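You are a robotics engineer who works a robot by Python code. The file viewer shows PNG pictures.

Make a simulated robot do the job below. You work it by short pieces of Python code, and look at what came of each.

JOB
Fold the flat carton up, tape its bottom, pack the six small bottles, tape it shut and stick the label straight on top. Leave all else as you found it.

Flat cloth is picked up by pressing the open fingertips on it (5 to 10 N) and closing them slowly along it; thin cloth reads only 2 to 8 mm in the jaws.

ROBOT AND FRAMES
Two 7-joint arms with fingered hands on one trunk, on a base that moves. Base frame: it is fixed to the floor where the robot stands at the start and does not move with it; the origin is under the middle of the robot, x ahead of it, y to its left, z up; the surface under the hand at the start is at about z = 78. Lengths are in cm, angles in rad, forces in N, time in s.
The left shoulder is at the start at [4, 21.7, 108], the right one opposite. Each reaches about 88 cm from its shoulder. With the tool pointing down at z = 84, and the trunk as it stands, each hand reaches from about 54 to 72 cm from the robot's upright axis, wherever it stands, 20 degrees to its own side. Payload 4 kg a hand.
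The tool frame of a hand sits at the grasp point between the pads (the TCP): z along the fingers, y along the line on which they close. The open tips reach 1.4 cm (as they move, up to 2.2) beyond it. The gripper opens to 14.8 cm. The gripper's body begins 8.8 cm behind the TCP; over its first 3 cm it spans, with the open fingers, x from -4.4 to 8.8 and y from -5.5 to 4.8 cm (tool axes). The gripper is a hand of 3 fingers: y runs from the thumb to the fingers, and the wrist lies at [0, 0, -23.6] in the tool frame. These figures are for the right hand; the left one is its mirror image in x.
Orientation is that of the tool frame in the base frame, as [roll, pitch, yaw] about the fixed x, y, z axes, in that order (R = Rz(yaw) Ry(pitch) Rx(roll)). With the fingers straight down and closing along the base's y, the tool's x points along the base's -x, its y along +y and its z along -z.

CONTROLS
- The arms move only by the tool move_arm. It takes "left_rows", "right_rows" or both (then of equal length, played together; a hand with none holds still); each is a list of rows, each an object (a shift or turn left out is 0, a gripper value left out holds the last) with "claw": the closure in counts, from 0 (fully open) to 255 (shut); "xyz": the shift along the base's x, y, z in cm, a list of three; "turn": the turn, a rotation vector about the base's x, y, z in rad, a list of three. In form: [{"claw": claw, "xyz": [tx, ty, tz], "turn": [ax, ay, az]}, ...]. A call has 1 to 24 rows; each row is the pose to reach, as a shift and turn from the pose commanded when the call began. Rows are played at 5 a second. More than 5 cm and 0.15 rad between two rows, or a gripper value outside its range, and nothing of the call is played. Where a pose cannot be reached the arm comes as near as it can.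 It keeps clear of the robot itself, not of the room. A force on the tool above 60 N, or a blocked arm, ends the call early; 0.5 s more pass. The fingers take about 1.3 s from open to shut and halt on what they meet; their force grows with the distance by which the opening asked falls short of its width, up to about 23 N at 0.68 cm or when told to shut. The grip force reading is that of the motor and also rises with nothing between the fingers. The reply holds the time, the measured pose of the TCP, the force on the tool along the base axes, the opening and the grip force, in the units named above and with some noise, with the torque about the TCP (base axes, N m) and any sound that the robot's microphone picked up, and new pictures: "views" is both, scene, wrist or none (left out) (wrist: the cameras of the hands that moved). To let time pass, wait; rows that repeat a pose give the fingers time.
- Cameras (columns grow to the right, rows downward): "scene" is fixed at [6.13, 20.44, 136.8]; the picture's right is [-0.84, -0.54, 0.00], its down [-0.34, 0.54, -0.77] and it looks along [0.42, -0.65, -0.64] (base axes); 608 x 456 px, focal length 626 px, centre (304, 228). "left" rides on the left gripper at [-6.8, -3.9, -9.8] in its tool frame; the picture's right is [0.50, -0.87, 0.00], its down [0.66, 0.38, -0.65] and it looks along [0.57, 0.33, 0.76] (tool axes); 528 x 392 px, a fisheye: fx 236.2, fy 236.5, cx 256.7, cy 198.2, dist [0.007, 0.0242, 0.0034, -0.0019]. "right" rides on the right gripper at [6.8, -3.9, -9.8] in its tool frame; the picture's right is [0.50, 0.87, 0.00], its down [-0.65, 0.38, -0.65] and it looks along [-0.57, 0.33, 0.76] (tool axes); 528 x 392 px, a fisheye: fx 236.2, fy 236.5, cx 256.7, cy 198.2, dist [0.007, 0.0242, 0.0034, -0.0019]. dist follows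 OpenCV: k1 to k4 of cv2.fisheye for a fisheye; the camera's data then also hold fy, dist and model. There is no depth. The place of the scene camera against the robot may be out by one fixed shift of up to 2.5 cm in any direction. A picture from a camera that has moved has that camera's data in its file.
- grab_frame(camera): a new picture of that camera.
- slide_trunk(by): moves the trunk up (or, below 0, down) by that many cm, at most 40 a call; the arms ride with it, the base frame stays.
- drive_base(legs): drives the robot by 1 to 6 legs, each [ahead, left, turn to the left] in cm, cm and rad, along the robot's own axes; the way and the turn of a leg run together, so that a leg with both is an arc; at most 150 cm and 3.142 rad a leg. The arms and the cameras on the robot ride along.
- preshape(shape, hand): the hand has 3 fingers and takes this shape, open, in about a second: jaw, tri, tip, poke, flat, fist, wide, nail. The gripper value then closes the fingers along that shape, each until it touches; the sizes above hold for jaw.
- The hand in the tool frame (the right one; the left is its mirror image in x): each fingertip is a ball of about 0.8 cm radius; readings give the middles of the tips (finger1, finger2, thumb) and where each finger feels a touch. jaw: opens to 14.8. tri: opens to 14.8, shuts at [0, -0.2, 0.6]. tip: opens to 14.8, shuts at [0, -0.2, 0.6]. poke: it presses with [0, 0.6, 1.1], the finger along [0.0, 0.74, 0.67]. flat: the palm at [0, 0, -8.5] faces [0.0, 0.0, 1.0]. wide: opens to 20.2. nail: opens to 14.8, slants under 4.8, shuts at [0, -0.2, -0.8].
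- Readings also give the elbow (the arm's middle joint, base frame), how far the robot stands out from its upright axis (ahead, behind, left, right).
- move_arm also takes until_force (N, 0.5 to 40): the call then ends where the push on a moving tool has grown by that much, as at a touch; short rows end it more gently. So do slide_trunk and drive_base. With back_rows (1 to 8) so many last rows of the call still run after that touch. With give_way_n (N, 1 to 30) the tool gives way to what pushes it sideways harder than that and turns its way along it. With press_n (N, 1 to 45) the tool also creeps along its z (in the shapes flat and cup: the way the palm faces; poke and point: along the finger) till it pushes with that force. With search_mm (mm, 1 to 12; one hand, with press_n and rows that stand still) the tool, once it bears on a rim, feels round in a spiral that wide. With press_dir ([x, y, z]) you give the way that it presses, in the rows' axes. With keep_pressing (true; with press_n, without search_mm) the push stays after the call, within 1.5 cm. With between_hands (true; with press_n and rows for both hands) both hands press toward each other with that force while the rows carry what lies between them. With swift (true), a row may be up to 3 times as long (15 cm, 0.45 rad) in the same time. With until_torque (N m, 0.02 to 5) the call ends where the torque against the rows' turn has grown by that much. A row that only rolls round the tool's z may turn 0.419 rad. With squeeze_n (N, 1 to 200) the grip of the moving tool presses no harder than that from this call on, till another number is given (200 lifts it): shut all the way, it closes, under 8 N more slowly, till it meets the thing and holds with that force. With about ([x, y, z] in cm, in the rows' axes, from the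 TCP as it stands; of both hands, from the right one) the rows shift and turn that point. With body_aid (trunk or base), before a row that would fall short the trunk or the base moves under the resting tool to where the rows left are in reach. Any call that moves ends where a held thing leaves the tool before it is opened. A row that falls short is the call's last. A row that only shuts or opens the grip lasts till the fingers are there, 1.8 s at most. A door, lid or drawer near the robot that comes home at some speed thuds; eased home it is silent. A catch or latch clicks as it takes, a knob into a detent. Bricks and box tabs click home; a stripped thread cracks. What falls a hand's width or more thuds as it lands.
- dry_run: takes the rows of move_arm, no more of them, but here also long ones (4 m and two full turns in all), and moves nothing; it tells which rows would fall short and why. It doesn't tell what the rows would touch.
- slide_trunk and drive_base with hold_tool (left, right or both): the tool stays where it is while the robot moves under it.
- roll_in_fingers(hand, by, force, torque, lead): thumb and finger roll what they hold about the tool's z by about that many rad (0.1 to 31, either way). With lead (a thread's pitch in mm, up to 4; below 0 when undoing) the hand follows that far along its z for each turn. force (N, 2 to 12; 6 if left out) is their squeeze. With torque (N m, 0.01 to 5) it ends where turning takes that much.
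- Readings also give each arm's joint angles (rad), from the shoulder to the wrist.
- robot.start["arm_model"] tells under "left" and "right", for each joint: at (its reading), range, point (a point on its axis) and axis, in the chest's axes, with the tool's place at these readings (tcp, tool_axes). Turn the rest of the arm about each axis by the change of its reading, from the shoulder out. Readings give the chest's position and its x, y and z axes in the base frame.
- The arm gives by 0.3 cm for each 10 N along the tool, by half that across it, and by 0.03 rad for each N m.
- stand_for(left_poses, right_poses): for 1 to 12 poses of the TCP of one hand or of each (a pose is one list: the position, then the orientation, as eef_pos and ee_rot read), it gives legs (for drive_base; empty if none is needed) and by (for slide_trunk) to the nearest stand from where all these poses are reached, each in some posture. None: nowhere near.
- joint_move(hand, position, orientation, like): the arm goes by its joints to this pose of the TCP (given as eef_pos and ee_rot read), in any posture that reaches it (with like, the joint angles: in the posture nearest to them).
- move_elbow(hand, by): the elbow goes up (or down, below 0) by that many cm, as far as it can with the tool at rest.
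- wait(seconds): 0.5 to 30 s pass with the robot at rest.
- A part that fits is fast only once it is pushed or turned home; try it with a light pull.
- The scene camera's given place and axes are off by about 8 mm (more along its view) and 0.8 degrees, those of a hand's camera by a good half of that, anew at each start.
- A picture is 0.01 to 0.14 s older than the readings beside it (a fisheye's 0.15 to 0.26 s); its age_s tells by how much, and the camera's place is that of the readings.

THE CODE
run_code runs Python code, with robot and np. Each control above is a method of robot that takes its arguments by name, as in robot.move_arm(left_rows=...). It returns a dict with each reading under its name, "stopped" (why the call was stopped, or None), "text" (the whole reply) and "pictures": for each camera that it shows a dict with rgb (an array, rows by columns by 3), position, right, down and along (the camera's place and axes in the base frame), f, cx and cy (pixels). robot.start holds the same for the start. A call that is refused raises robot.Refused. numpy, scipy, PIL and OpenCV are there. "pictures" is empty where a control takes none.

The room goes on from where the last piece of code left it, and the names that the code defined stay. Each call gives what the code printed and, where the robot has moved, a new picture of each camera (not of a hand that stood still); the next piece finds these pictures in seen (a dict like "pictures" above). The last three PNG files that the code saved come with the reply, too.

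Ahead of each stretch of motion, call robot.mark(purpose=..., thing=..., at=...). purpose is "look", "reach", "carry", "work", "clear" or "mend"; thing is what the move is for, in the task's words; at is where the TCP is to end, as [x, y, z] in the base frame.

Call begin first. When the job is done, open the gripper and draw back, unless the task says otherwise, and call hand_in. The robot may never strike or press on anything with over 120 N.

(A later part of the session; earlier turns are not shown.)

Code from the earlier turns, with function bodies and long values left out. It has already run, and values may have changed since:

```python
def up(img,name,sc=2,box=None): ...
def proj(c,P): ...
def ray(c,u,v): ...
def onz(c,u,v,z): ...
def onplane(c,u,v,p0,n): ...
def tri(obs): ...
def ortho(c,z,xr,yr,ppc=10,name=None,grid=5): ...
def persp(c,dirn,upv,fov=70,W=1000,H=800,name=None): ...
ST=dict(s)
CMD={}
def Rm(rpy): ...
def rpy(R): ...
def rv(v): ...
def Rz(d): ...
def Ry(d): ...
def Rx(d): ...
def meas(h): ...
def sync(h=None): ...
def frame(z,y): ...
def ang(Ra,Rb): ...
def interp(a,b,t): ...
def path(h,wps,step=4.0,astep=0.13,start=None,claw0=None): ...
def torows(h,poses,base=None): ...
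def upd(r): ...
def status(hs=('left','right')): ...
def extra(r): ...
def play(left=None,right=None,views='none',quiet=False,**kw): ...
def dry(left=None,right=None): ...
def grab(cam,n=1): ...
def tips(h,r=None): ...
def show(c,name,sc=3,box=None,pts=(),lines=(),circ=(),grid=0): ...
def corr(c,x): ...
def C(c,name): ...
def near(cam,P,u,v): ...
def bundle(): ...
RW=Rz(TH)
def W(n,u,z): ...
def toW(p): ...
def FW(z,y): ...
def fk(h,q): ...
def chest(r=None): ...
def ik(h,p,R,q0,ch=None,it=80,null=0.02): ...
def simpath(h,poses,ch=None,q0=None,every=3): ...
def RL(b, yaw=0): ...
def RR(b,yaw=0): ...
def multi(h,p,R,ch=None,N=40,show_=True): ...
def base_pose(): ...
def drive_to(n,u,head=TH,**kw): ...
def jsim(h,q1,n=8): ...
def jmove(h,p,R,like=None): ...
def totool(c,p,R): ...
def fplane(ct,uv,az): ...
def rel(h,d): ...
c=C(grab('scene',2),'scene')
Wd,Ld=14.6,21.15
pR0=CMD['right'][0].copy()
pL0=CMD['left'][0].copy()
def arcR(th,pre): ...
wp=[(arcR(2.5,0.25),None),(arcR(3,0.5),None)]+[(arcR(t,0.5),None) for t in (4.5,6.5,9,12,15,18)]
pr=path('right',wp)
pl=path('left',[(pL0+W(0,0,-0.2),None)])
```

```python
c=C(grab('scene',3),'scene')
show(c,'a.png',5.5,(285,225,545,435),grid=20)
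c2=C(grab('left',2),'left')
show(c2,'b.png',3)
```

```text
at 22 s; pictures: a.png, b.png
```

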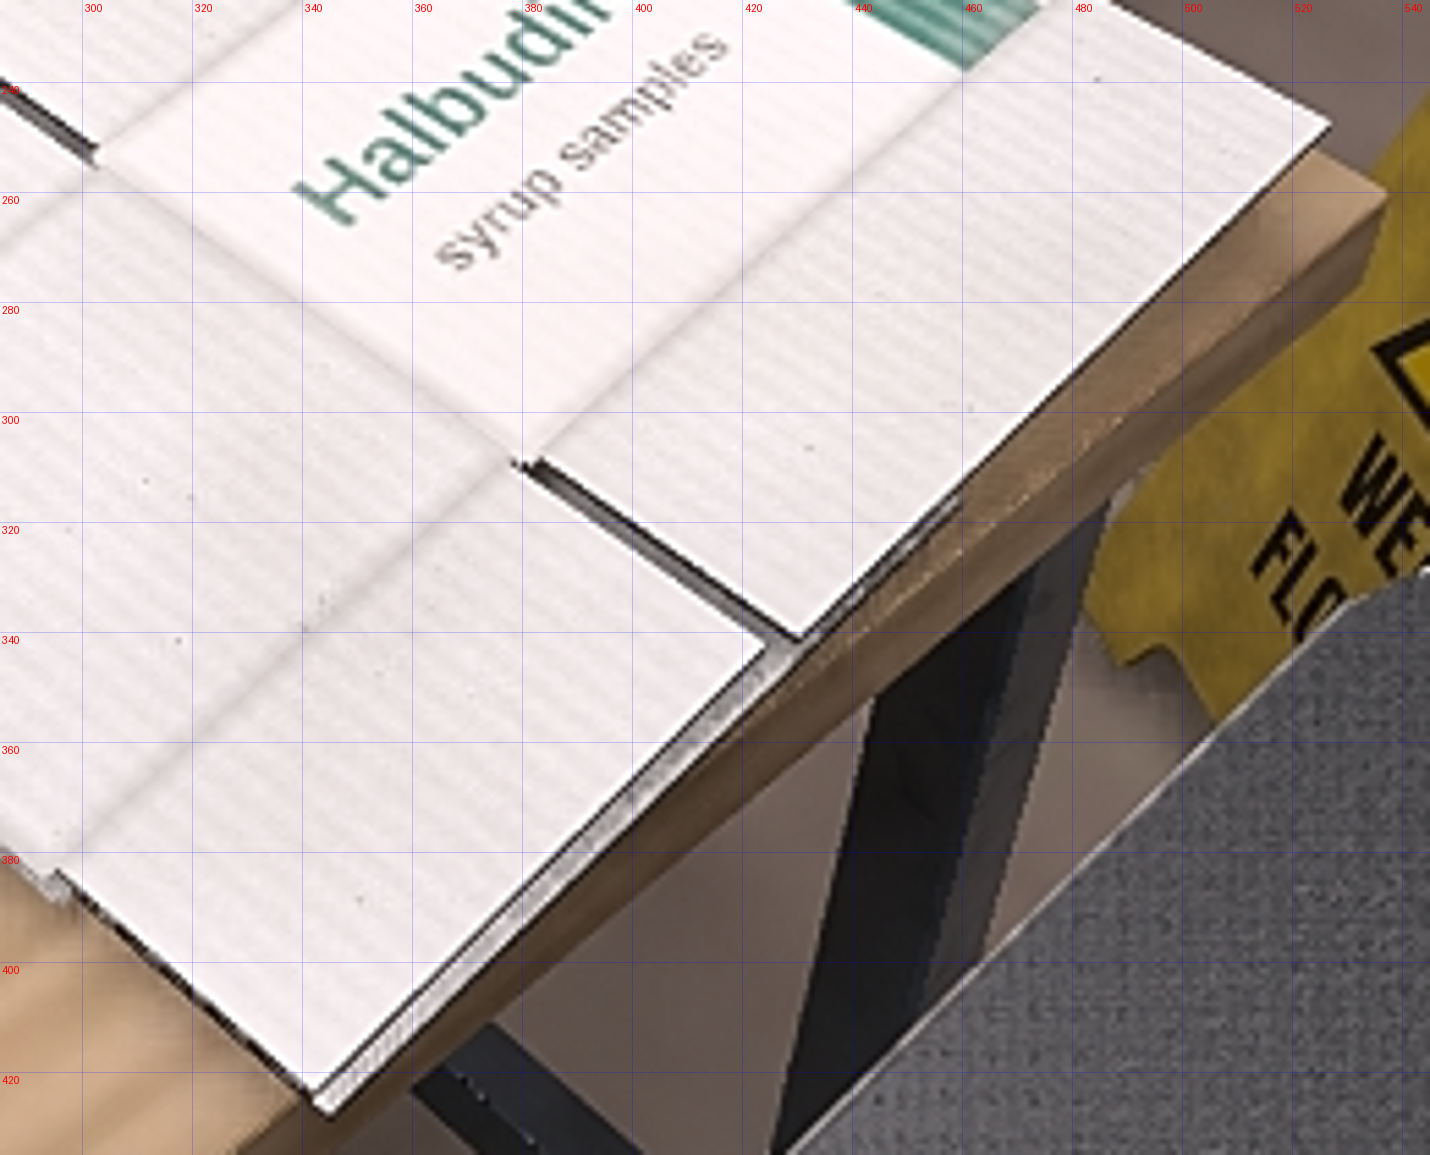

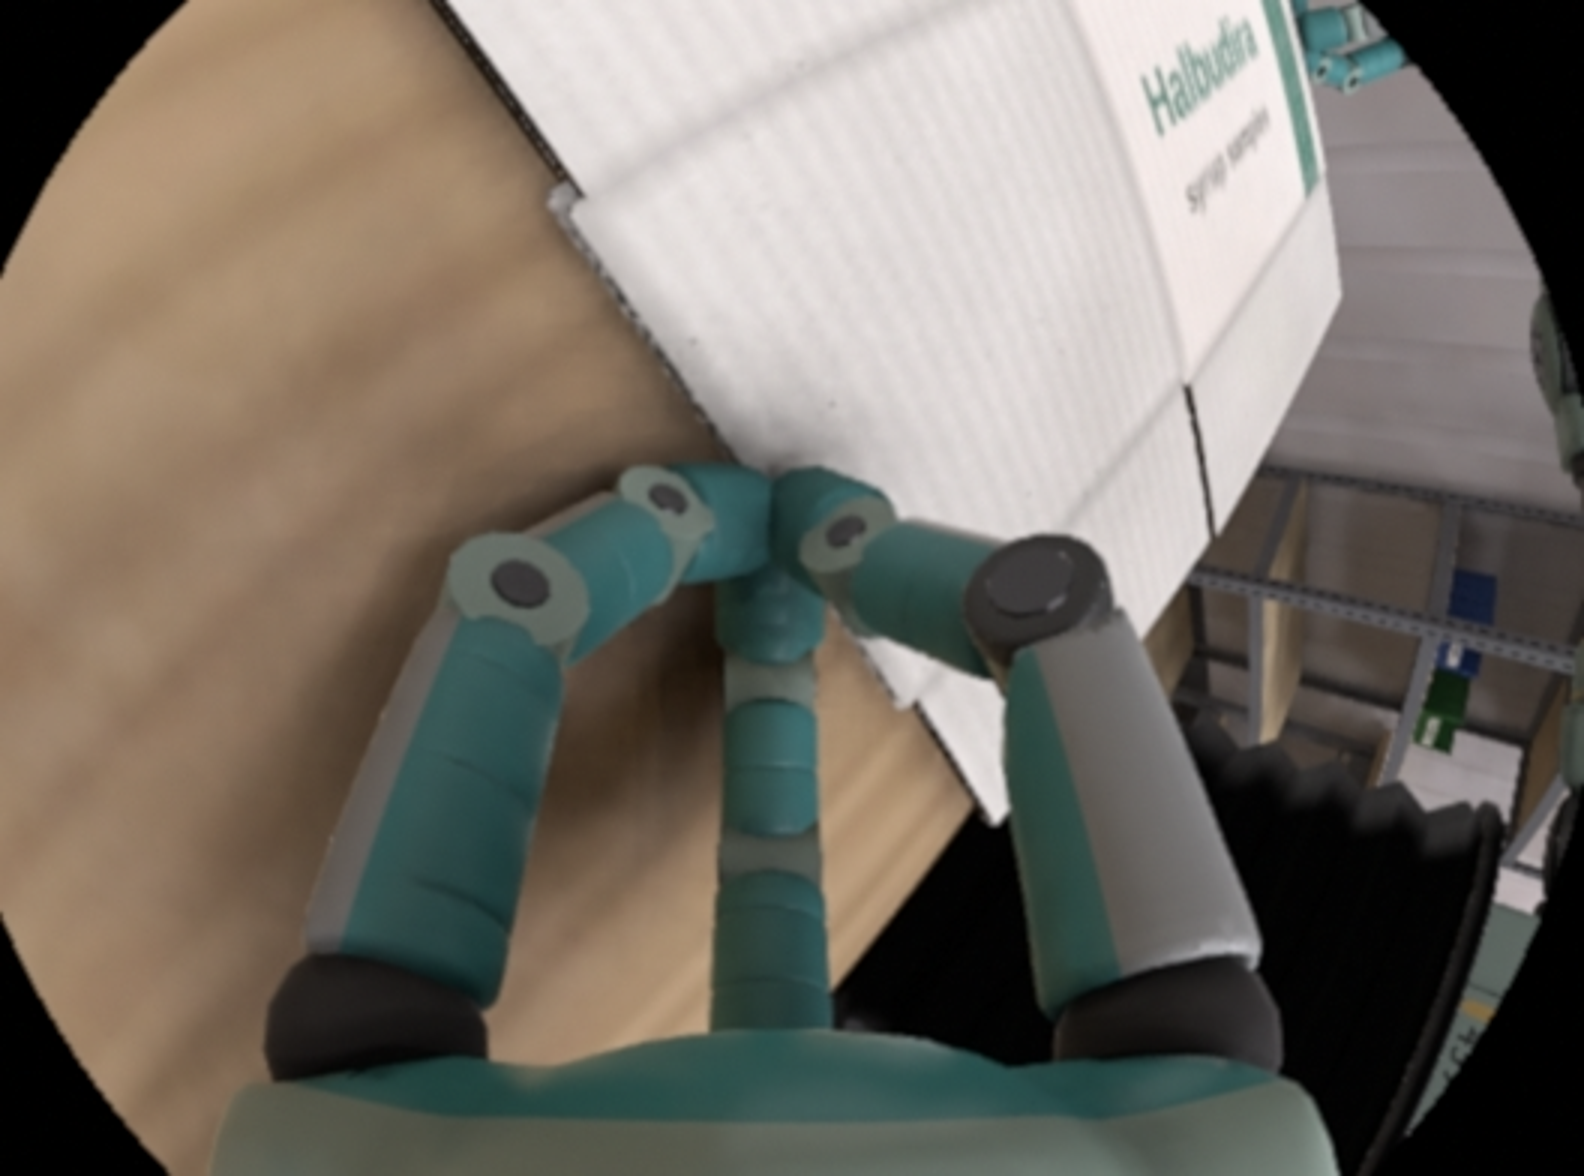

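```python
robot.mark(purpose='work',thing='open the flat carton',at=rel('right',(0,0.7,0)).tolist())
pr=path('right',[(rel('right',(0,0.7,0.0)),None,None,5)]); pl=path('left',[(rel('left',(0,-0.45,-0.35)),None,None,5)])
r=play(left=pl,right=pr,views='scene')
print(toW(tips('left')),toW(tips('right')))
print(toW(ST['left_ft_force']),toW(ST['right_ft_force']))
c=C(grab('scene',3),'scene')
show(c,'a.png',5.5,(285,225,545,435),grid=20);
```

```text
> left joints allow a turn about the tool's z of: [1.92, -3.84]
   > right joints allow a turn about the tool's z of: [5.236, -0.873]
left p [ 37.46 -14.42  79.51] z [-0.15 -0.69 -0.71] y [ 0.15  0.69 -0.7 ] F [2.2, 17.7, 11.0] T [0.09, -0.02, 0.0] gap 0.0 gf 22.6 q [1.309, 0.689, -1.573, 1.763, -1.573, 0.901, -0.929] err 0.92 0.006
right p [ 28.87 -50.92  83.49] z [ 0.19  0.79 -0.58] y [-0.13 -0.57 -0.81] F [-4.9, -20.9, 2.4] T [-0.15, 0.07, 0.02] gap 0.01 gf 23.0 q [1.103, 1.112, -1.187, 1.232, -1.323, 1.723, -2.135] err 1.15 0.017
[[40.28 -5.74 78.8 ]
 [39.32 -5.67 78.84]
 [39.77 -6.37 79.38]] [[ 40.04 -43.02  82.66]
 [ 39.18 -42.93  82.6 ]
 [ 39.55 -42.66  83.32]]
[-1.84 17.74 11.  ] [ -0.07 -21.47   2.4 ]
at 24 s; pictures: scene, a.png
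```

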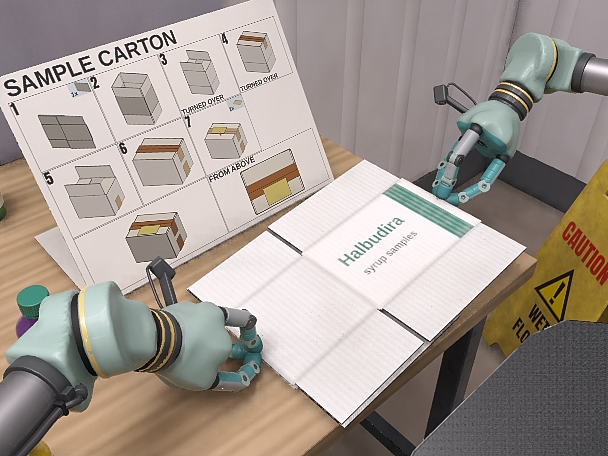

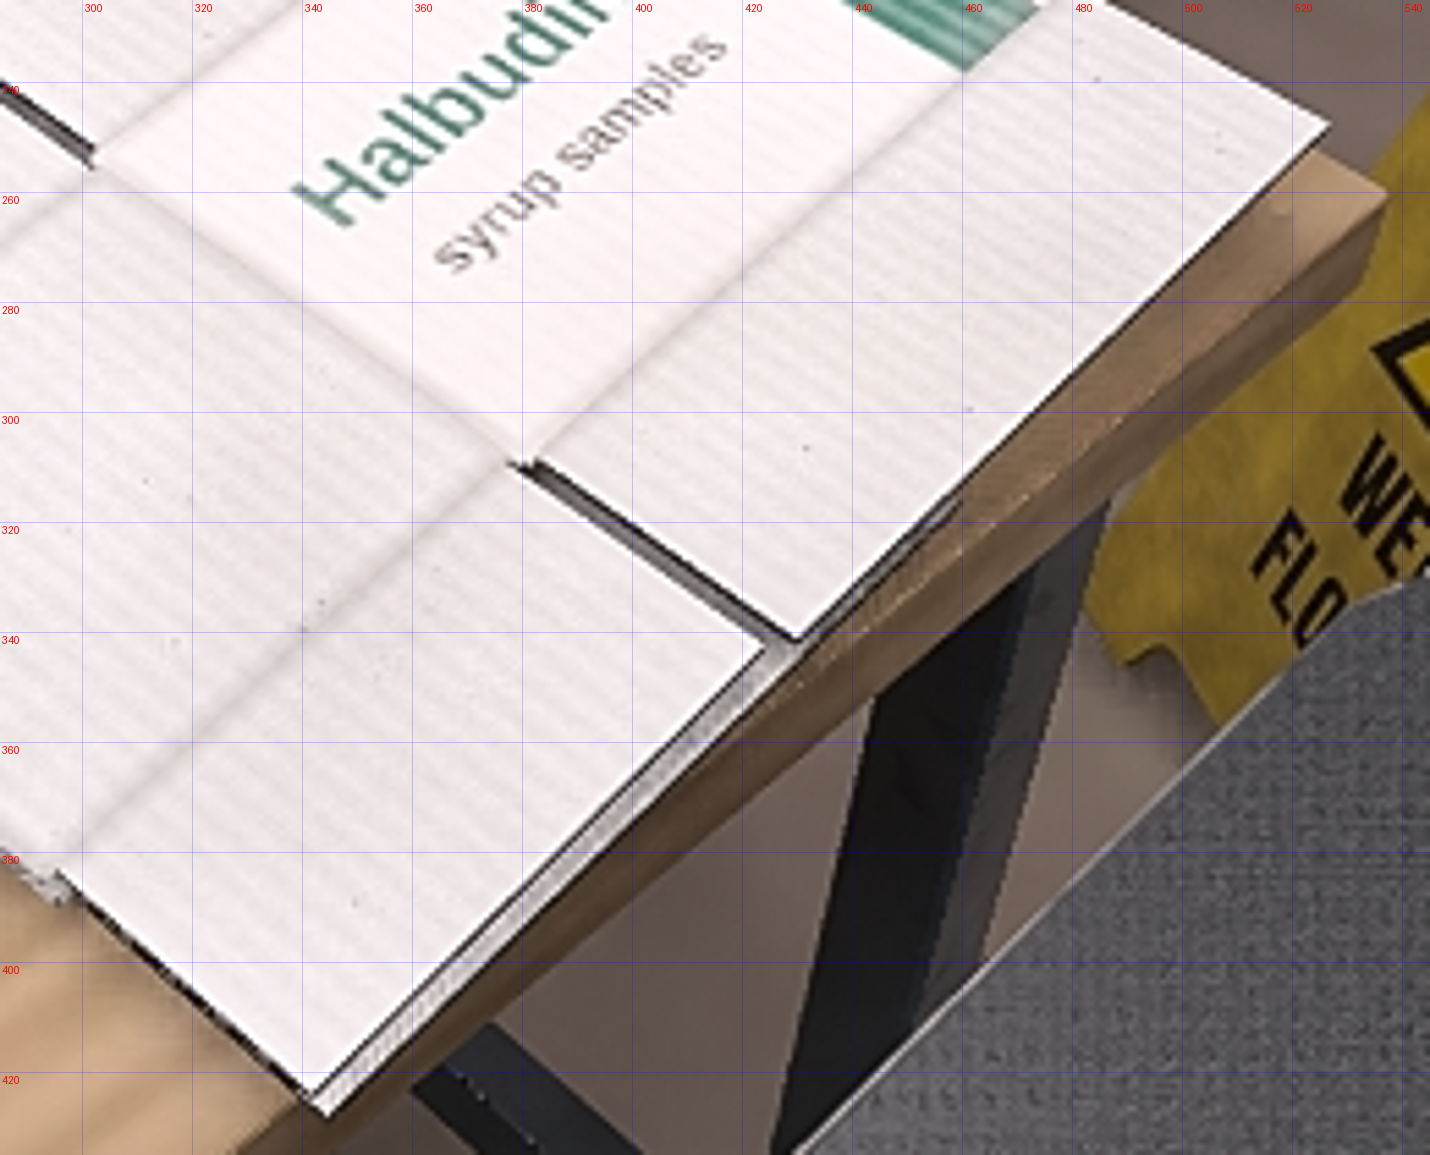

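```python
robot.mark(purpose='mend',thing='lay the flat carton back',at=(pR0+W(-1.5,-1.5,5)).tolist())
pr=path('right',[(arcR(18,0.35),None,None,3),(arcR(10,0.45)+W(-1.0,0,0),None,None,3),(arcR(3.5,0.4)+W(-1.5,0,0),None,None,3),(arcR(3,-1.0)+W(-1.5,0,0.1),None,None,3),(pR0+W(-1.5,-2,6),None,None,2)])
pl=path('left',[(pL0+W(0,0,-0.1),None,None,3),(pL0+W(-1.0,0,0.0),None,None,3),(pL0+W(-1.5,0,0.0),None,None,3),(pL0+W(-1.5,1.0,0.2),None,None,3),(pL0+W(-1.5,1.0,7),None,None,2)])
r=play(left=pl,right=pr,views='scene')
c=C(grab('scene',3),'scene')
ortho(c,78.7,(15,60),(-60,-5),20,'a.png');
```

```text
> left joints allow a turn about the tool's z of: [2.094, -3.84]
   > right joints allow a turn about the tool's z of: [5.236, -0.698]
left p [ 36.02 -13.37  86.46] z [-0.16 -0.69 -0.71] y [ 0.16  0.69 -0.71] F [-0.5, -0.8, -0.7] T [-0.01, -0.01, -0.02] gap 0.0 gf 22.9 q [1.426, 0.749, -1.529, 1.897, -1.567, 0.988, -0.827] err 0.24 0.002
right p [ 26.69 -53.34  85.4 ] z [ 0.18  0.8  -0.57] y [-0.13 -0.56 -0.82] F [-0.7, -0.6, 0.1] T [0.0, 0.03, 0.04] gap 0.01 gf 23.9 q [1.122, 1.169, -1.183, 1.21, -1.337, 1.834, -2.22] err 0.24 0.002
at 27 s; pictures: scene, right, left, a.png
```

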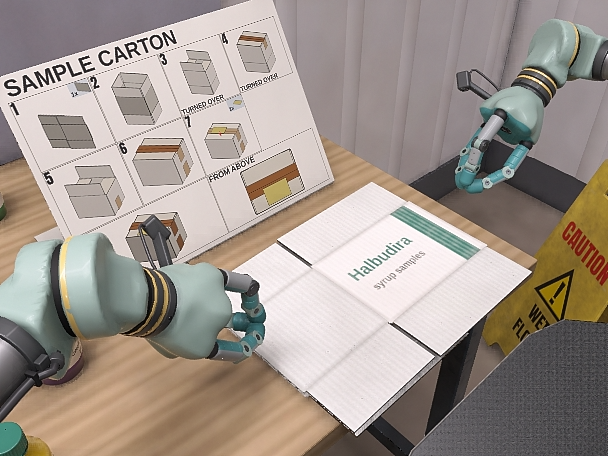

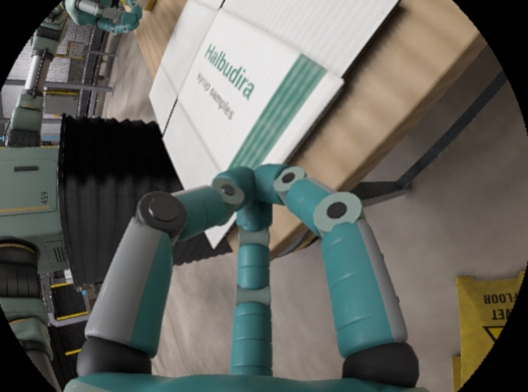

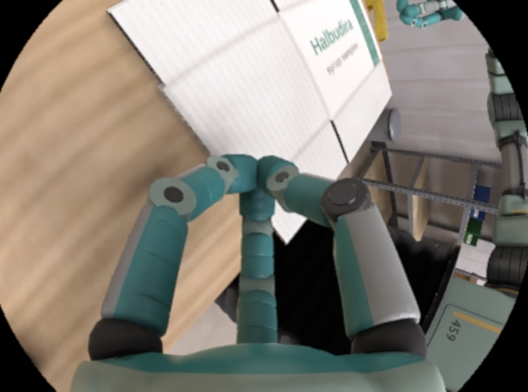

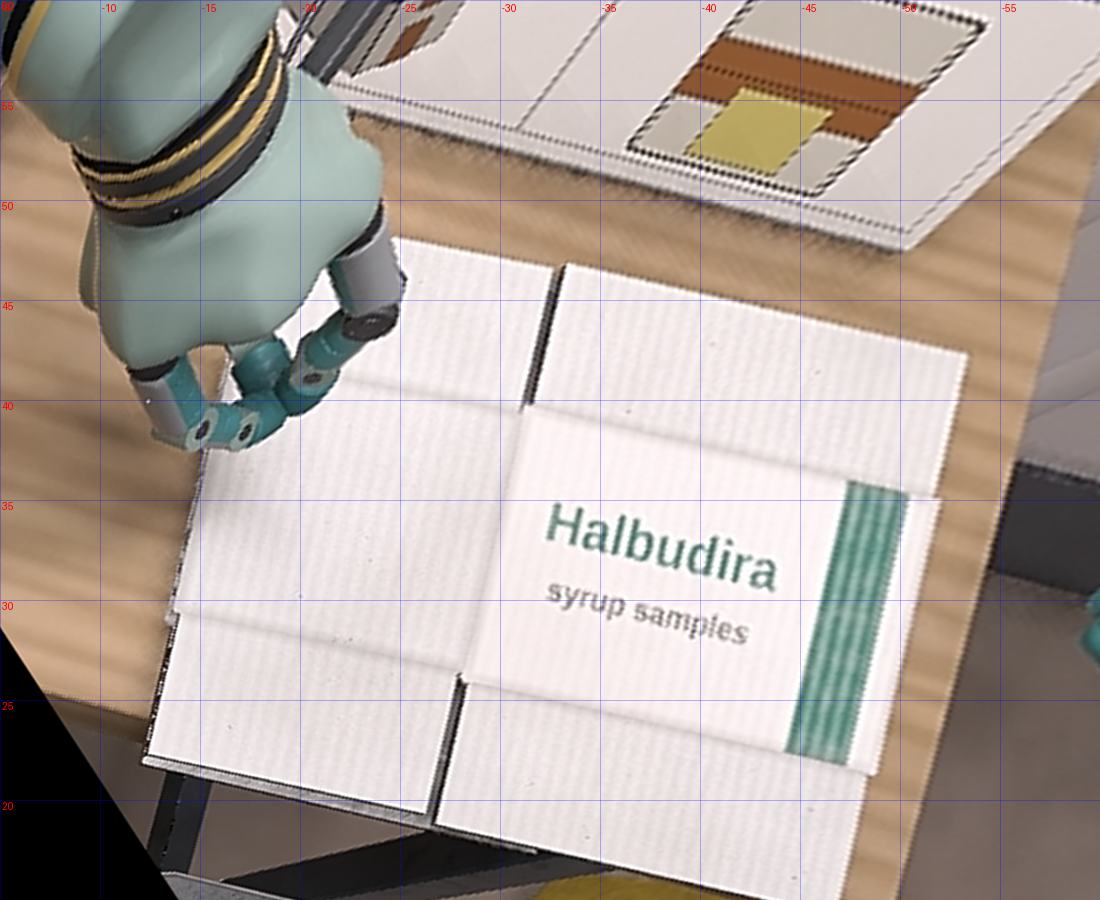

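```python
def camW(c):
    d=dict(c); d['position']=toW(c['position'])
    for k in ('right','down','along'): d[k]=toW(c[k])
    return d
def G(name,n=2): return camW(C(grab(name,n),name))
cw=G('scene',3)
ortho(cw,78.8,(18,58),(-50,0),26,'a.png',grid=2)
def HF(tilt,roll,yaw=0):
    """hand pointing down, rolled so that tool y has azimuth roll (deg, W frame), then tilted by tilt toward azimuth yaw"""
    R0=frame([0,0,-1],[np.cos(np.radians(roll)),np.sin(np.radians(roll)),0])
    ax=np.array([np.sin(np.radians(yaw)),-np.cos(np.radians(yaw)),0])
    return RW@rv(ax*np.radians(tilt))@R0
print(toW(HF(45,0).T))
ch=(W(-19,-15,108),RW)
for nm,p,R in [('Lpin',W(28,-18,79.5),HF(40,0,-15)),('Lbot',W(27,-24,79.5),HF(45,0,-10))]:
    q,ep,er,pts=ik('left',p,R,ST['left_joint angles'],ch,200); print(nm,q,ep,er,toW(pts[3]),toW(pts[5]))
for nm,p,R in [('Rhook',W(25,-35,81),HF(35,180)),('Rpinch',W(31,-35,83),HF(0,180)),('Rtop',W(31,-15,97),HF(0,180))]:
    q,ep,er,pts=ik('right',p,R,ST['right_joint angles'],ch,200); print(nm,q,ep,er,toW(pts[3]),toW(pts[5]))
```

```text
[[ 0.    1.    0.  ]
 [ 0.71 -0.    0.71]
 [ 0.71 -0.   -0.71]]
Lpin [ 1.81  0.05 -2.23  2.13 -2.84  1.41 -1.11] 0.16502846119035924 0.00790124428825571 [ 20.53   6.36 115.21] [ 13.37 -14.08  97.57]
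Lbot [ 1.87 -0.23 -2.28  2.02 -2.8   1.48 -0.97] 0.0030372575238153962 0.00017846574761521894 [ 18.62  -3.74 116.53] [ 10.59 -21.1   96.18]
Rhook [ 1.78  0.78 -2.19  2.48 -2.84  1.57  1.46] 2.4748244629218625 0.10932808436096839 [ 12.13 -60.26 112.28] [ 11.41 -34.97 100.42]
Rpinch [ 1.48  0.7  -1.5   1.74 -2.27  1.95  0.41] 0.00040911065524120143 3.529341105426054e-05 [ 14.48 -57.53 105.9 ] [ 30.99 -35.   106.57]
Rtop [ 1.78  0.19 -1.5   1.44 -2.09  2.11  0.55] 0.00024313935273392886 3.5590756839859125e-05 [ 20.13 -40.38 116.24] [ 30.99 -15.   120.57]
at 27 s; pictures: a.png
```

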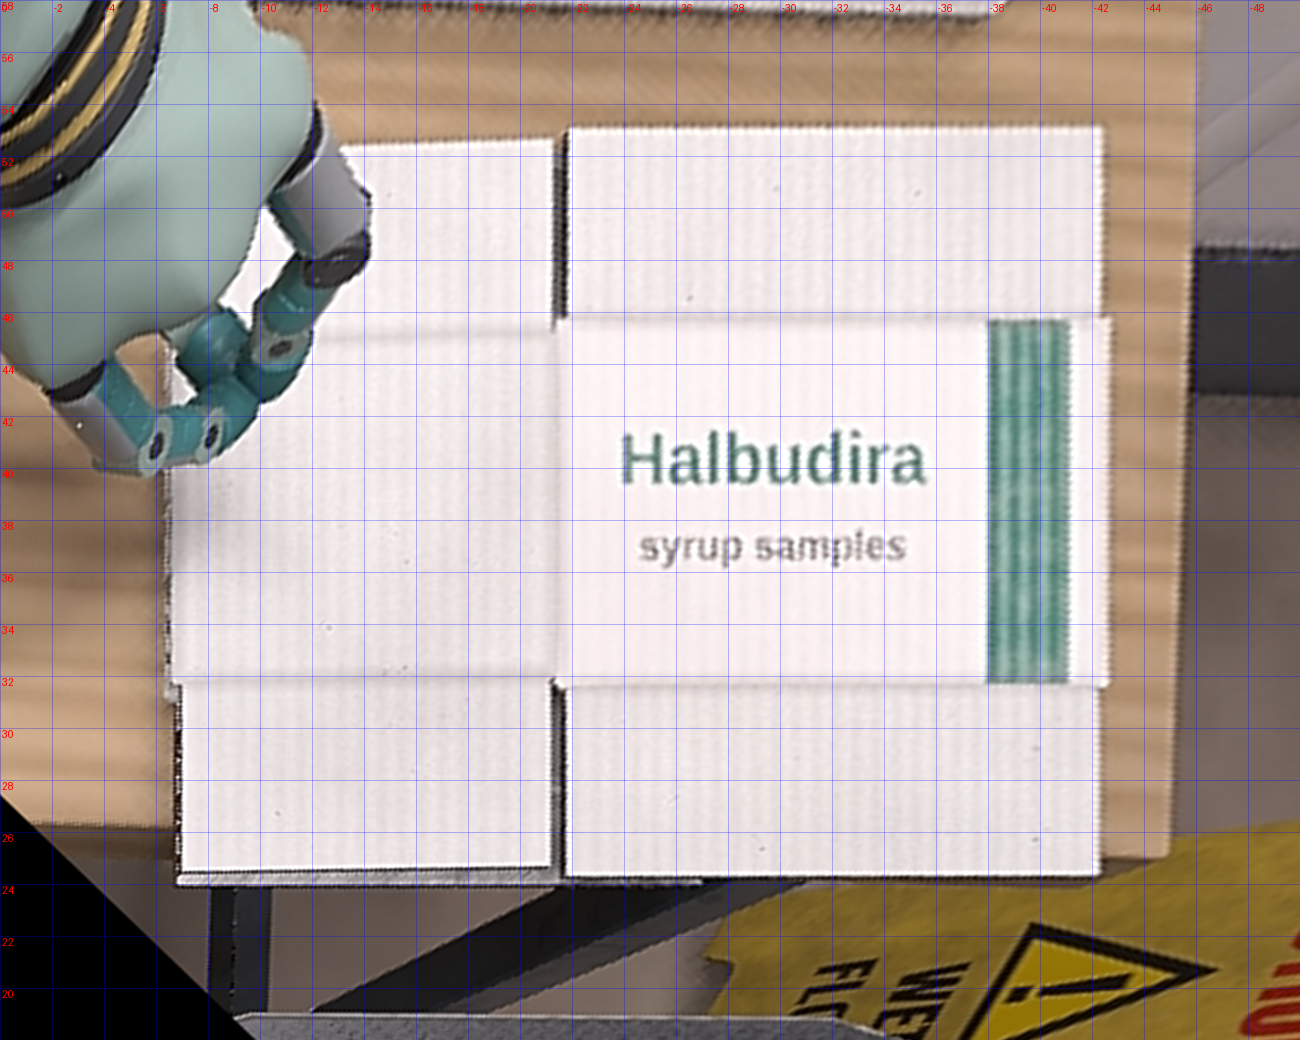

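```python
def keys(h,ks,ch,q0=None,n=4):
    q=np.array(q0 if q0 is not None else ST[h+'_joint angles']); prev=None
    for nm,p,R in ks:
        if prev is not None:
            for t in np.linspace(0,1,n+1)[1:-1]:
                a=interp(prev,(p,R),t); q,ep,er,pts=ik(h,a[0],a[1],q,ch,100)
        q,ep,er,pts=ik(h,p,R,q,ch,200); prev=(p,R)
        print('%-8s'%nm,q,'err %.1f %.2f'%(ep,er),'elbow',toW(pts[3]).round(0),'wrist',toW(pts[5]).round(0))
    return q
RLp=HF(30,0,-90)
for bn,bu,bz in [(-23,-7,108),(-22,-5,108)]:
    ch=(W(bn,bu,bz),RW); d=W(bn+9.1,bu+8.5,bz-108); print(bn,bu,bz)
    keys('left',[('now',CMD['left'][0]+d,CMD['left'][1]),('pin',W(37,-27,79.5),RLp),('pinch',W(31.7,-31,83),RLp),('mid',W(31.7,-25,94),RLp),('end',W(31.7,-12,97),RLp)],ch)
    for yaw in (10,25):
        RRh=HF(60,180+yaw,yaw)
        keys('right',[('now',CMD['right'][0]+d,CMD['right'][1]),('hook',W(22,-30,79),RRh),('pin',W(27.5,-24.3,79.5),RRh)],ch)
```

```text
-23 -7 108
now      [ 1.43  0.73 -1.52  1.86 -1.55  1.01 -0.86] err 0.0 0.00 elbow [ 10.  37. 104.] wrist [ 24.  13. 103.]
pin      [ 1.42 -0.34 -1.57  0.34 -1.61  1.36 -2.96] err 0.0 0.00 elbow [ 14.  -0. 103.] wrist [ 37. -15. 100.]
pinch    [ 1.49 -0.24 -1.6   0.8  -1.68  1.25 -2.53] err 0.0 0.00 elbow [ 15.   3. 105.] wrist [ 32. -19. 103.]
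mid      [ 1.68 -0.05 -1.56  1.06 -1.62  1.38 -2.47] err 0.0 0.00 elbow [ 17.  10. 112.] wrist [ 32. -13. 114.]
end      [ 1.73  0.29 -1.55  1.36 -1.59  1.44 -2.52] err 0.0 0.00 elbow [ 16.  23. 114.] wrist [ 32.  -0. 117.]
now      [ 1.13  1.16 -1.19  1.19 -1.34  1.84 -2.22] err 0.0 0.00 elbow [ -3. -61. 102.] wrist [ 24. -64.  99.]
hook     [ 1.92 -0.38 -2.55  2.49 -2.84  1.96  2.98] err 15.3 0.70 elbow [ 13. -13. 117.] wrist [ -3. -11.  95.]
pin      [ 1.98  0.   -2.55  2.49 -2.84  1.75  2.45] err 9.8 0.61 elbow [ 15. -27. 120.] wrist [  3. -16.  98.]
now      [ 1.13  1.16 -1.19  1.19 -1.34  1.84 -2.22] err 0.0 0.00 elbow [ -3. -61. 102.] wrist [ 24. -64.  99.]
hook     [-0.09  0.56  0.02  2.38 -2.84  1.32 -0.34] err 0.1 0.00 elbow [-19. -48.  77.] wrist [  3. -39.  91.]
pin      [ 0.24  0.7  -0.45  2.29 -2.84  1.26  0.08] err 4.4 0.22 elbow [-10. -51.  81.] wrist [  9. -33.  92.]
-22 -5 108
now      [ 1.43  0.73 -1.52  1.86 -1.55  1.01 -0.86] err 0.0 0.00 elbow [ 11.  39. 104.] wrist [ 25.  15. 103.]
pin      [ 1.42 -0.38 -1.57  0.31 -1.62  1.35 -2.94] err 0.4 0.01 elbow [ 14.   0. 103.] wrist [ 37. -15. 100.]
pinch    [ 1.49 -0.29 -1.6   0.77 -1.68  1.25 -2.51] err 0.0 0.00 elbow [ 16.   4. 105.] wrist [ 32. -19. 103.]
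mid      [ 1.69 -0.09 -1.56  1.05 -1.63  1.37 -2.43] err 0.0 0.00 elbow [ 17.  11. 112.] wrist [ 32. -13. 114.]
end      [ 1.74  0.26 -1.55  1.38 -1.6   1.42 -2.46] err 0.0 0.00 elbow [ 17.  23. 114.] wrist [ 32.  -0. 117.]
now      [ 1.13  1.16 -1.19  1.19 -1.34  1.84 -2.22] err 0.0 0.00 elbow [ -2. -59. 102.] wrist [ 25. -62.  99.]
hook     [ 1.9  -0.38 -2.55  2.49 -2.84  2.    2.98] err 16.3 0.73 elbow [ 14. -11. 117.] wrist [-3. -9. 94.]
pin      [ 1.99 -0.08 -2.55  2.49 -2.84  1.78  2.6 ] err 10.2 0.63 elbow [ 16. -22. 121.] wrist [  3. -13.  97.]
now      [ 1.13  1.16 -1.19  1.19 -1.34  1.84 -2.22] err 0.0 0.00 elbow [ -2. -59. 102.] wrist [ 25. -62.  99.]
hook     [-0.14  0.89 -0.14  2.38 -2.84  0.99  0.09] err 0.0 0.00 elbow [-19. -55.  85.] wrist [  3. -39.  91.]
pin      [ 0.14  0.66 -0.3   2.3  -2.84  1.27 -0.06] err 2.9 0.14 elbow [-11. -48.  80.] wrist [  9. -33.  91.]
at 27 s; pictures: none, as the robot has not moved
```

```python
for bn,bu,bz in [(-22,-10,108),(-22,-10,116)]:
    ch=(W(bn,bu,bz),RW); print(bn,bu,bz)
    for yaw in (10,30):
        RRh=HF(58,180+yaw,yaw); print(' yaw',yaw)
        multi('right',W(24,-29,79),RRh,ch,30)
```

```text
-22 -10 108
 yaw 10
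   [ 0.37  0.84 -0.84  2.47  2.69  1.59  0.54] margin 0.05 elbowW [ -7. -57.  85.]
   [ 0.91  0.97 -1.54  2.47  2.6   1.61  0.99] margin 0.05 elbowW [ -0. -60.  94.]
   [ 0.22  0.72 -0.63  2.47  0.54 -1.6  -1.85] margin 0.05 elbowW [-10. -54.  81.]
   [ 0.03  0.36 -0.23  2.47  0.65 -1.67 -2.33] margin 0.05 elbowW [-14. -44.  74.]
   [ 0.   -0.05  0.08  2.47  0.75 -1.79 -2.78] margin 0.05 elbowW [-15. -30.  72.]
   [ 1.63  0.74 -2.49  2.47  0.36 -1.71 -0.5 ] margin 0.05 elbowW [ 10. -55. 108.]
   [ 0.07 -0.36  0.33  2.47  2.73  1.89 -1.18] margin 0.05 elbowW [-13. -20.  74.]
 yaw 30
   [ 0.63  1.13 -1.13  2.36  0.46 -0.92 -1.91] margin 0.15 elbowW [ -7. -63.  94.]
   [ 1.07  1.16 -1.68  2.36  0.24 -0.89 -1.59] margin 0.15 elbowW [ -3. -64. 100.]
   [ 1.69  0.99 -2.49  2.36 -0.09 -0.97 -0.98] margin 0.08 elbowW [  3. -61. 108.]
   [ 1.67 -0.37  2.47  2.36  1.7   2.38  2.63] margin 0.03 elbowW [ 16. -20. 109.]
   [ 1.24  1.15 -1.89  2.36  2.83  0.89  1.22] margin 0.03 elbowW [ -2. -64. 102.]
   [ 1.72 -0.31  2.54  2.36  0.25 -2.29  1.13] margin 0.02 elbowW [ 17. -22. 111.]
-22 -10 116
 yaw 10
   [ 0.79  0.93 -1.63  2.27  2.45  1.44  1.17] margin 0.24 elbowW [ -1. -59.  99.]
   [ 0.26  0.82 -0.94  2.27  0.18 -1.31 -1.66] margin 0.24 elbowW [-10. -57.  91.]
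   [-0.1   0.41 -0.31  2.27  0.38 -1.25 -2.4 ] margin 0.24 elbowW [-19. -45.  82.]
   [ 1.02  0.9  -1.93  2.27  0.13 -1.5  -0.94] margin 0.24 elbowW [  2. -58. 102.]
   [ 1.3   0.78 -2.32  2.27  0.16 -1.62 -0.62] margin 0.24 elbowW [  8. -55. 107.]
   [ 0.11  0.72 -0.71  2.27  2.66  1.27  0.54] margin 0.20 elbowW [-13. -54.  88.]
   [-0.11 -0.29  0.29  2.27  0.7  -1.44  2.96] margin 0.04 elbowW [-19. -22.  81.]
   [-0.1   0.39 -0.29  2.27  2.84  1.25  0.02] margin 0.02 elbowW [-19. -45.  82.]
 yaw 30
   [ 1.19  1.03 -2.08  2.18  2.47  0.87  1.53] margin 0.34 elbowW [  1. -61. 107.]
   [ 0.09  0.87 -0.61  2.18  0.55 -0.81 -2.44] margin 0.34 elbowW [-14. -58.  92.]
   [ 0.41  1.04 -1.08  2.18  0.22 -0.74 -1.95] margin 0.34 elbowW [ -9. -62.  98.]
   [ 1.01  1.07 -1.86  2.18 -0.14 -0.82 -1.33] margin 0.34 elbowW [ -2. -62. 105.]
   [ 0.07 -0.3   0.58  2.18  1.24 -1.94  2.77] margin 0.10 elbowW [-13. -22.  81.]
   [-0.09  0.52 -0.17  2.18  0.91 -1.08 -2.94] margin 0.06 elbowW [-18. -49.  84.]
   [ 0.62  1.07 -1.35  2.18  2.83  0.75  1.03] margin 0.04 elbowW [ -6. -62. 100.]
   [-0.07  0.04  0.24  2.18  1.15 -1.55  2.97] margin 0.03 elbowW [-18. -34.  80.]
at 27 s; pictures: none, as the robot has not moved
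```

```python
RRh=HF(58,195,15)
for bn,bu,bz in [(-26,-11,112),(-25,-12,115)]:
    ch=(W(bn,bu,bz),RW); d=W(bn+9.1,bu+8.5,bz-108); print(bn,bu,bz)
    RLp=HF(25,0,-90)
    keys('left',[('now',CMD['left'][0]+d,CMD['left'][1]),('pin',W(35,-24,79.5),HF(35,45,-75)),('pinch',W(31.7,-30,83),RLp),('mid',W(31.7,-25,94),RLp),('end',W(31.7,-12,97),RLp)],ch)
    keys('right',[('pre',W(20,-31,82),RRh),('hook',W(23,-30,78.2),RRh),('up',W(29,-26,83),RRh),('pin',W(27,-24.3,79.5),RRh)],ch,[0.41,1.04,-1.08,2.18,0.22,-0.74,-1.95])
```

```text
-26 -11 112
now      [ 1.43  0.73 -1.52  1.86 -1.55  1.01 -0.86] err 0.0 0.00 elbow [  7.  33. 108.] wrist [ 21.   9. 107.]
pin      [ 1.36  0.05 -1.64  0.98 -1.68  0.96 -1.78] err 0.0 0.00 elbow [ 13.  10. 104.] wrist [ 32. -11.  99.]
pinch    [ 1.46 -0.23 -1.69  0.67 -1.62  1.3  -2.69] err 0.0 0.00 elbow [ 12.  -0. 108.] wrist [ 32. -20. 104.]
mid      [ 1.66 -0.04 -1.64  0.95 -1.61  1.43 -2.61] err 0.0 0.00 elbow [ 14.   6. 115.] wrist [ 32. -15. 115.]
end      [ 1.71  0.3  -1.63  1.24 -1.6   1.48 -2.67] err 0.0 0.00 elbow [ 13.  19. 117.] wrist [ 32.  -2. 118.]
pre      [ 0.43  0.97 -0.96  2.43  0.42 -1.35 -1.68] err 0.0 0.00 elbow [-11. -61.  92.] wrist [  1. -36.  94.]
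hook     [ 0.45  0.9  -1.01  2.26  0.33 -1.22 -1.72] err 0.0 0.00 elbow [-10. -59.  91.] wrist [  4. -35.  91.]
up       [ 0.68  0.75 -1.02  2.17  0.56 -1.38 -1.75] err 0.0 0.00 elbow [ -3. -56.  91.] wrist [ 10. -31.  95.]
pin      [ 0.6   0.71 -1.07  2.16  0.43 -1.37 -1.71] err 0.0 0.00 elbow [ -5. -54.  89.] wrist [  8. -29.  92.]
-25 -12 115
now      [ 1.43  0.73 -1.52  1.86 -1.55  1.01 -0.86] err 0.0 0.00 elbow [  8.  32. 111.] wrist [ 22.   8. 110.]
pin      [ 1.31  0.08 -1.66  1.03 -1.71  0.91 -1.76] err 0.0 0.00 elbow [ 14.  10. 105.] wrist [ 32. -11.  99.]
pinch    [ 1.42 -0.17 -1.71  0.78 -1.64  1.22 -2.62] err 0.0 0.00 elbow [ 14.   1. 109.] wrist [ 32. -20. 104.]
mid      [ 1.62  0.01 -1.66  1.06 -1.63  1.35 -2.54] err 0.0 0.00 elbow [ 15.   7. 117.] wrist [ 32. -15. 115.]
end      [ 1.67  0.34 -1.65  1.33 -1.61  1.41 -2.61] err 0.0 0.00 elbow [ 14.  19. 119.] wrist [ 32.  -2. 118.]
pre      [ 0.34  0.93 -0.97  2.39  0.3  -1.31 -1.69] err 0.0 0.00 elbow [-12. -61.  93.] wrist [  1. -36.  94.]
hook     [ 0.38  0.85 -1.02  2.21  0.22 -1.19 -1.71] err 0.0 0.00 elbow [-10. -59.  92.] wrist [  4. -35.  91.]
up       [ 0.6   0.72 -1.03  2.14  0.46 -1.34 -1.76] err 0.0 0.00 elbow [ -4. -56.  92.] wrist [ 10. -31.  95.]
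pin      [ 0.53  0.68 -1.08  2.12  0.32 -1.33 -1.71] err 0.0 0.00 elbow [ -5. -54.  90.] wrist [  8. -29.  92.]
at 27 s; pictures: none, as the robot has not moved
```

```python
def trunk(by,**kw):
    r=robot.slide_trunk(by=by,**kw); upd(r); sync(); extra(r); print('chest',ST['chest position'],r['stopped']); return r
robot.mark(purpose='reach',thing='upper long flap of the flat carton',at=W(22,-30,79).tolist())
trunk(7)
r=drive_to(-25,-12); status()
pR=W(20.5,-31.5,81.5)
qR,ep,er,pts=ik('right',pR,RRh,[0.6,1.0,-1.3,2.39,0.2,-1.31,-1.5],None,200); print(qR,ep,er,toW(pts[3]))
jsim('right',qR)
```

```text
chest [-10.35, -6.0, 115.13] None
base W [-25.07 -11.57   0.  ] -12.719663051904275 None
left p [ 19.86 -12.8   93.47] z [-0.15 -0.69 -0.71] y [ 0.15  0.69 -0.71] F [-0.3, -0.6, 0.1] T [-0.04, -0.01, -0.03] gap 0.0 gf 22.4 q [1.438, 0.749, -1.543, 1.901, -1.557, 0.976, -0.824] err 0.00 0.000
right p [ 11.05 -52.76  92.23] z [ 0.17  0.8  -0.57] y [-0.12 -0.56 -0.82] F [0.2, 1.2, 0.0] T [-0.03, -0.01, -0.01] gap 0.01 gf 23.6 q [1.143, 1.176, -1.215, 1.216, -1.319, 1.824, -2.218] err 0.00 0.000
[ 0.58  1.02 -1.29  2.38  0.21 -1.29 -1.46] 0.0014568984566184807 1.504373414903624e-05 [ -8.17 -62.75  97.59]
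0.00 tcp [ 22. -49.  93.] z [-0.01  0.82 -0.58] elbow [ -5. -66. 109.] wrist [ 23. -68. 106.]
0.14 tcp [ 26. -43.  90.] z [ 0.14  0.84 -0.53] elbow [ -5. -65. 108.] wrist [ 22. -63. 103.]
0.29 tcp [ 28. -37.  90.] z [ 0.31  0.85 -0.42] elbow [ -5. -65. 106.] wrist [ 21. -57.  99.]
0.43 tcp [ 30. -33.  90.] z [ 0.49  0.82 -0.3 ] elbow [ -5. -65. 104.] wrist [ 18. -52.  97.]
0.57 tcp [ 30. -30.  89.] z [ 0.65  0.72 -0.24] elbow [ -6. -64. 103.] wrist [ 15. -47.  95.]
0.71 tcp [ 29. -29.  87.] z [ 0.78  0.57 -0.27] elbow [ -6. -64. 101.] wrist [ 11. -43.  94.]
0.86 tcp [ 26. -30.  84.] z [ 0.84  0.39 -0.38] elbow [ -7. -63.  99.] wrist [  6. -39.  93.]
1.00 tcp [ 21. -32.  81.] z [ 0.82  0.22 -0.53] elbow [ -8. -63.  98.] wrist [  1. -37.  94.]
at 31 s; pictures: scene, right, left
```

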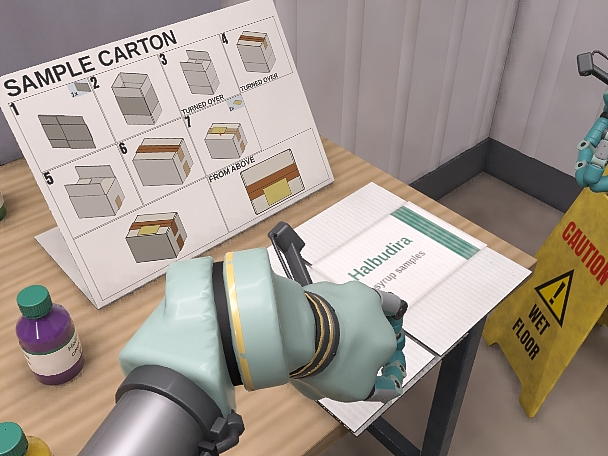

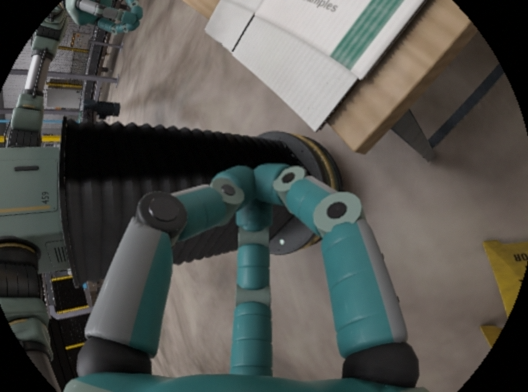

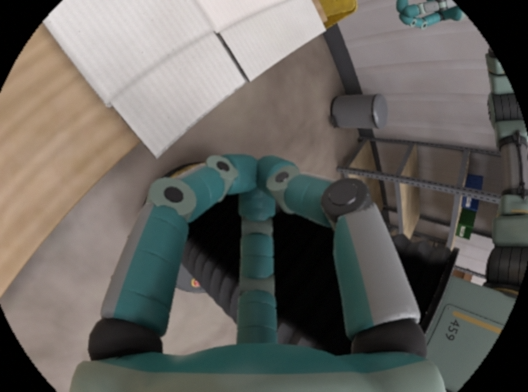

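```python
def tipoff(h,R,i=None):
    t=np.array(ST[h+'_fingertips'])@R.T
    return t if i is None else t[i]
robot.mark(purpose='reach',thing='upper long flap of the flat carton',at=W(20.5,-31,82).tolist())
jmove('right',W(20.5,-31,82.3),RRh,qR)
RLpin=HF(38,60,-75)
print(toW(tipoff('left',RLpin)),toW(tipoff('right',RRh)))
pl=path('left',[(W(37.5,-23,85),RLpin),(W(37.5,-23.5,81.2),RLpin,None,2)])
pr=path('right',[(W(21.5,-30.5,78.6),RRh,None,len(pl))])
r=play(left=pl,right=pr)
pl=path('left',[(W(37.5,-23.5,79.0),RLpin,None,5)])
r=play(left=pl,until_force=6,views='both')
print(toW(tips('left')),toW(tips('right')))
```

```text
right p [ 13.1  -34.73  82.4 ] z [ 0.85  0.03 -0.53] y [-0.53 -0.02 -0.85] F [0.9, 0.7, -0.1] T [0.03, 0.03, -0.01] gap 0.01 gf 22.7 q [0.586, 1.002, -1.276, 2.41, 0.25, -1.36, -1.461] err 0.17 0.002
[[ 0.74 -0.38 -0.38]
 [-0.12  0.05 -0.92]
 [-0.12 -0.69 -0.29]] [[ 0.33 -0.41 -0.71]
 [ 0.12  0.55 -0.74]
 [ 0.64  0.12  0.08]]
   > left joints allow a turn about the tool's z of: [1.396, -4.712]
   > right joints allow a turn about the tool's z of: [4.189, -2.443]
left p [ 31.27 -31.51  81.11] z [ 0.02 -0.61 -0.79] y [ 0.69  0.58 -0.44] F [-0.5, -0.3, 0.3] T [0.04, 0.01, 0.0] gap 0.0 gf 23.3 q [1.321, 0.077, -1.621, 0.965, -1.63, 0.911, -1.6] err 0.20 0.004
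right p [ 14.17 -34.55  78.47] z [ 0.85  0.03 -0.53] y [-0.53 -0.02 -0.85] F [0.7, 0.4, -0.2] T [0.0, 0.05, 0.02] gap 0.01 gf 23.5 q [0.548, 0.953, -1.3, 2.286, 0.136, -1.262, -1.461] err 0.15 0.002
   > left joints allow a turn about the tool's z of: [1.396, -4.712]
   > stopped in row 4 (left hand): the force on the tool changed by as much as was asked; the commanded pose now lies on the row's line, as far along as the tool got
STOPPED stopped in row 4 (left hand): the force on the tool changed by as much as was asked; the commanded pose now lies on the row's line, as far along as the tool got
left p [ 31.17 -31.37  80.93] z [ 0.02 -0.61 -0.79] y [ 0.69  0.58 -0.44] F [0.2, -0.7, 1.0] T [0.0, -0.03, -0.01] gap 0.0 gf 22.8 q [1.316, 0.08, -1.62, 0.967, -1.63, 0.904, -1.602] err 0.00 0.000
[[ 38.16 -23.93  80.55]
 [ 37.26 -23.48  80.12]
 [ 37.31 -24.25  80.64]] [[ 21.96 -30.91  77.75]
 [ 21.75 -29.96  77.72]
 [ 22.27 -30.39  78.54]]
at 40 s; pictures: scene, right, left
```

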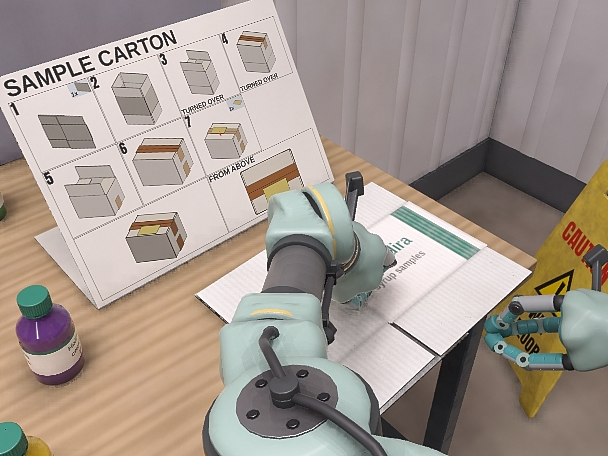

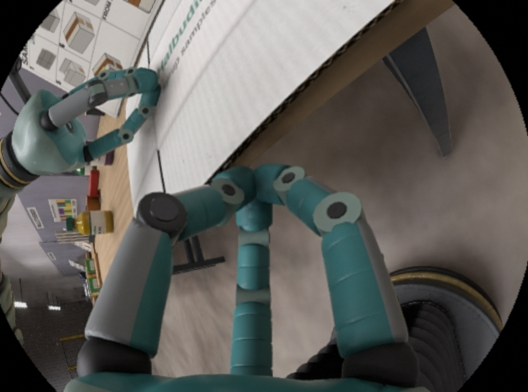

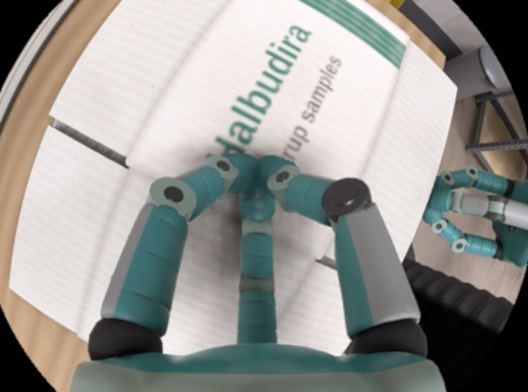

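```python
c=G('right',3)
ln=[([24.35,-22,79.15],[24.35,-42,79.15]),([24.35,-22,78.85],[24.35,-42,78.85],(0,255,0,200))]
show(c,'a.png',5,(170,0,430,230),lines=ln)
show(G('scene',2),'b.png',6,(400,240,600,400),circ=[(toW(p),0.8) for p in tips('right')],lines=ln);
```

```text
at 40 s; pictures: a.png, b.png
```

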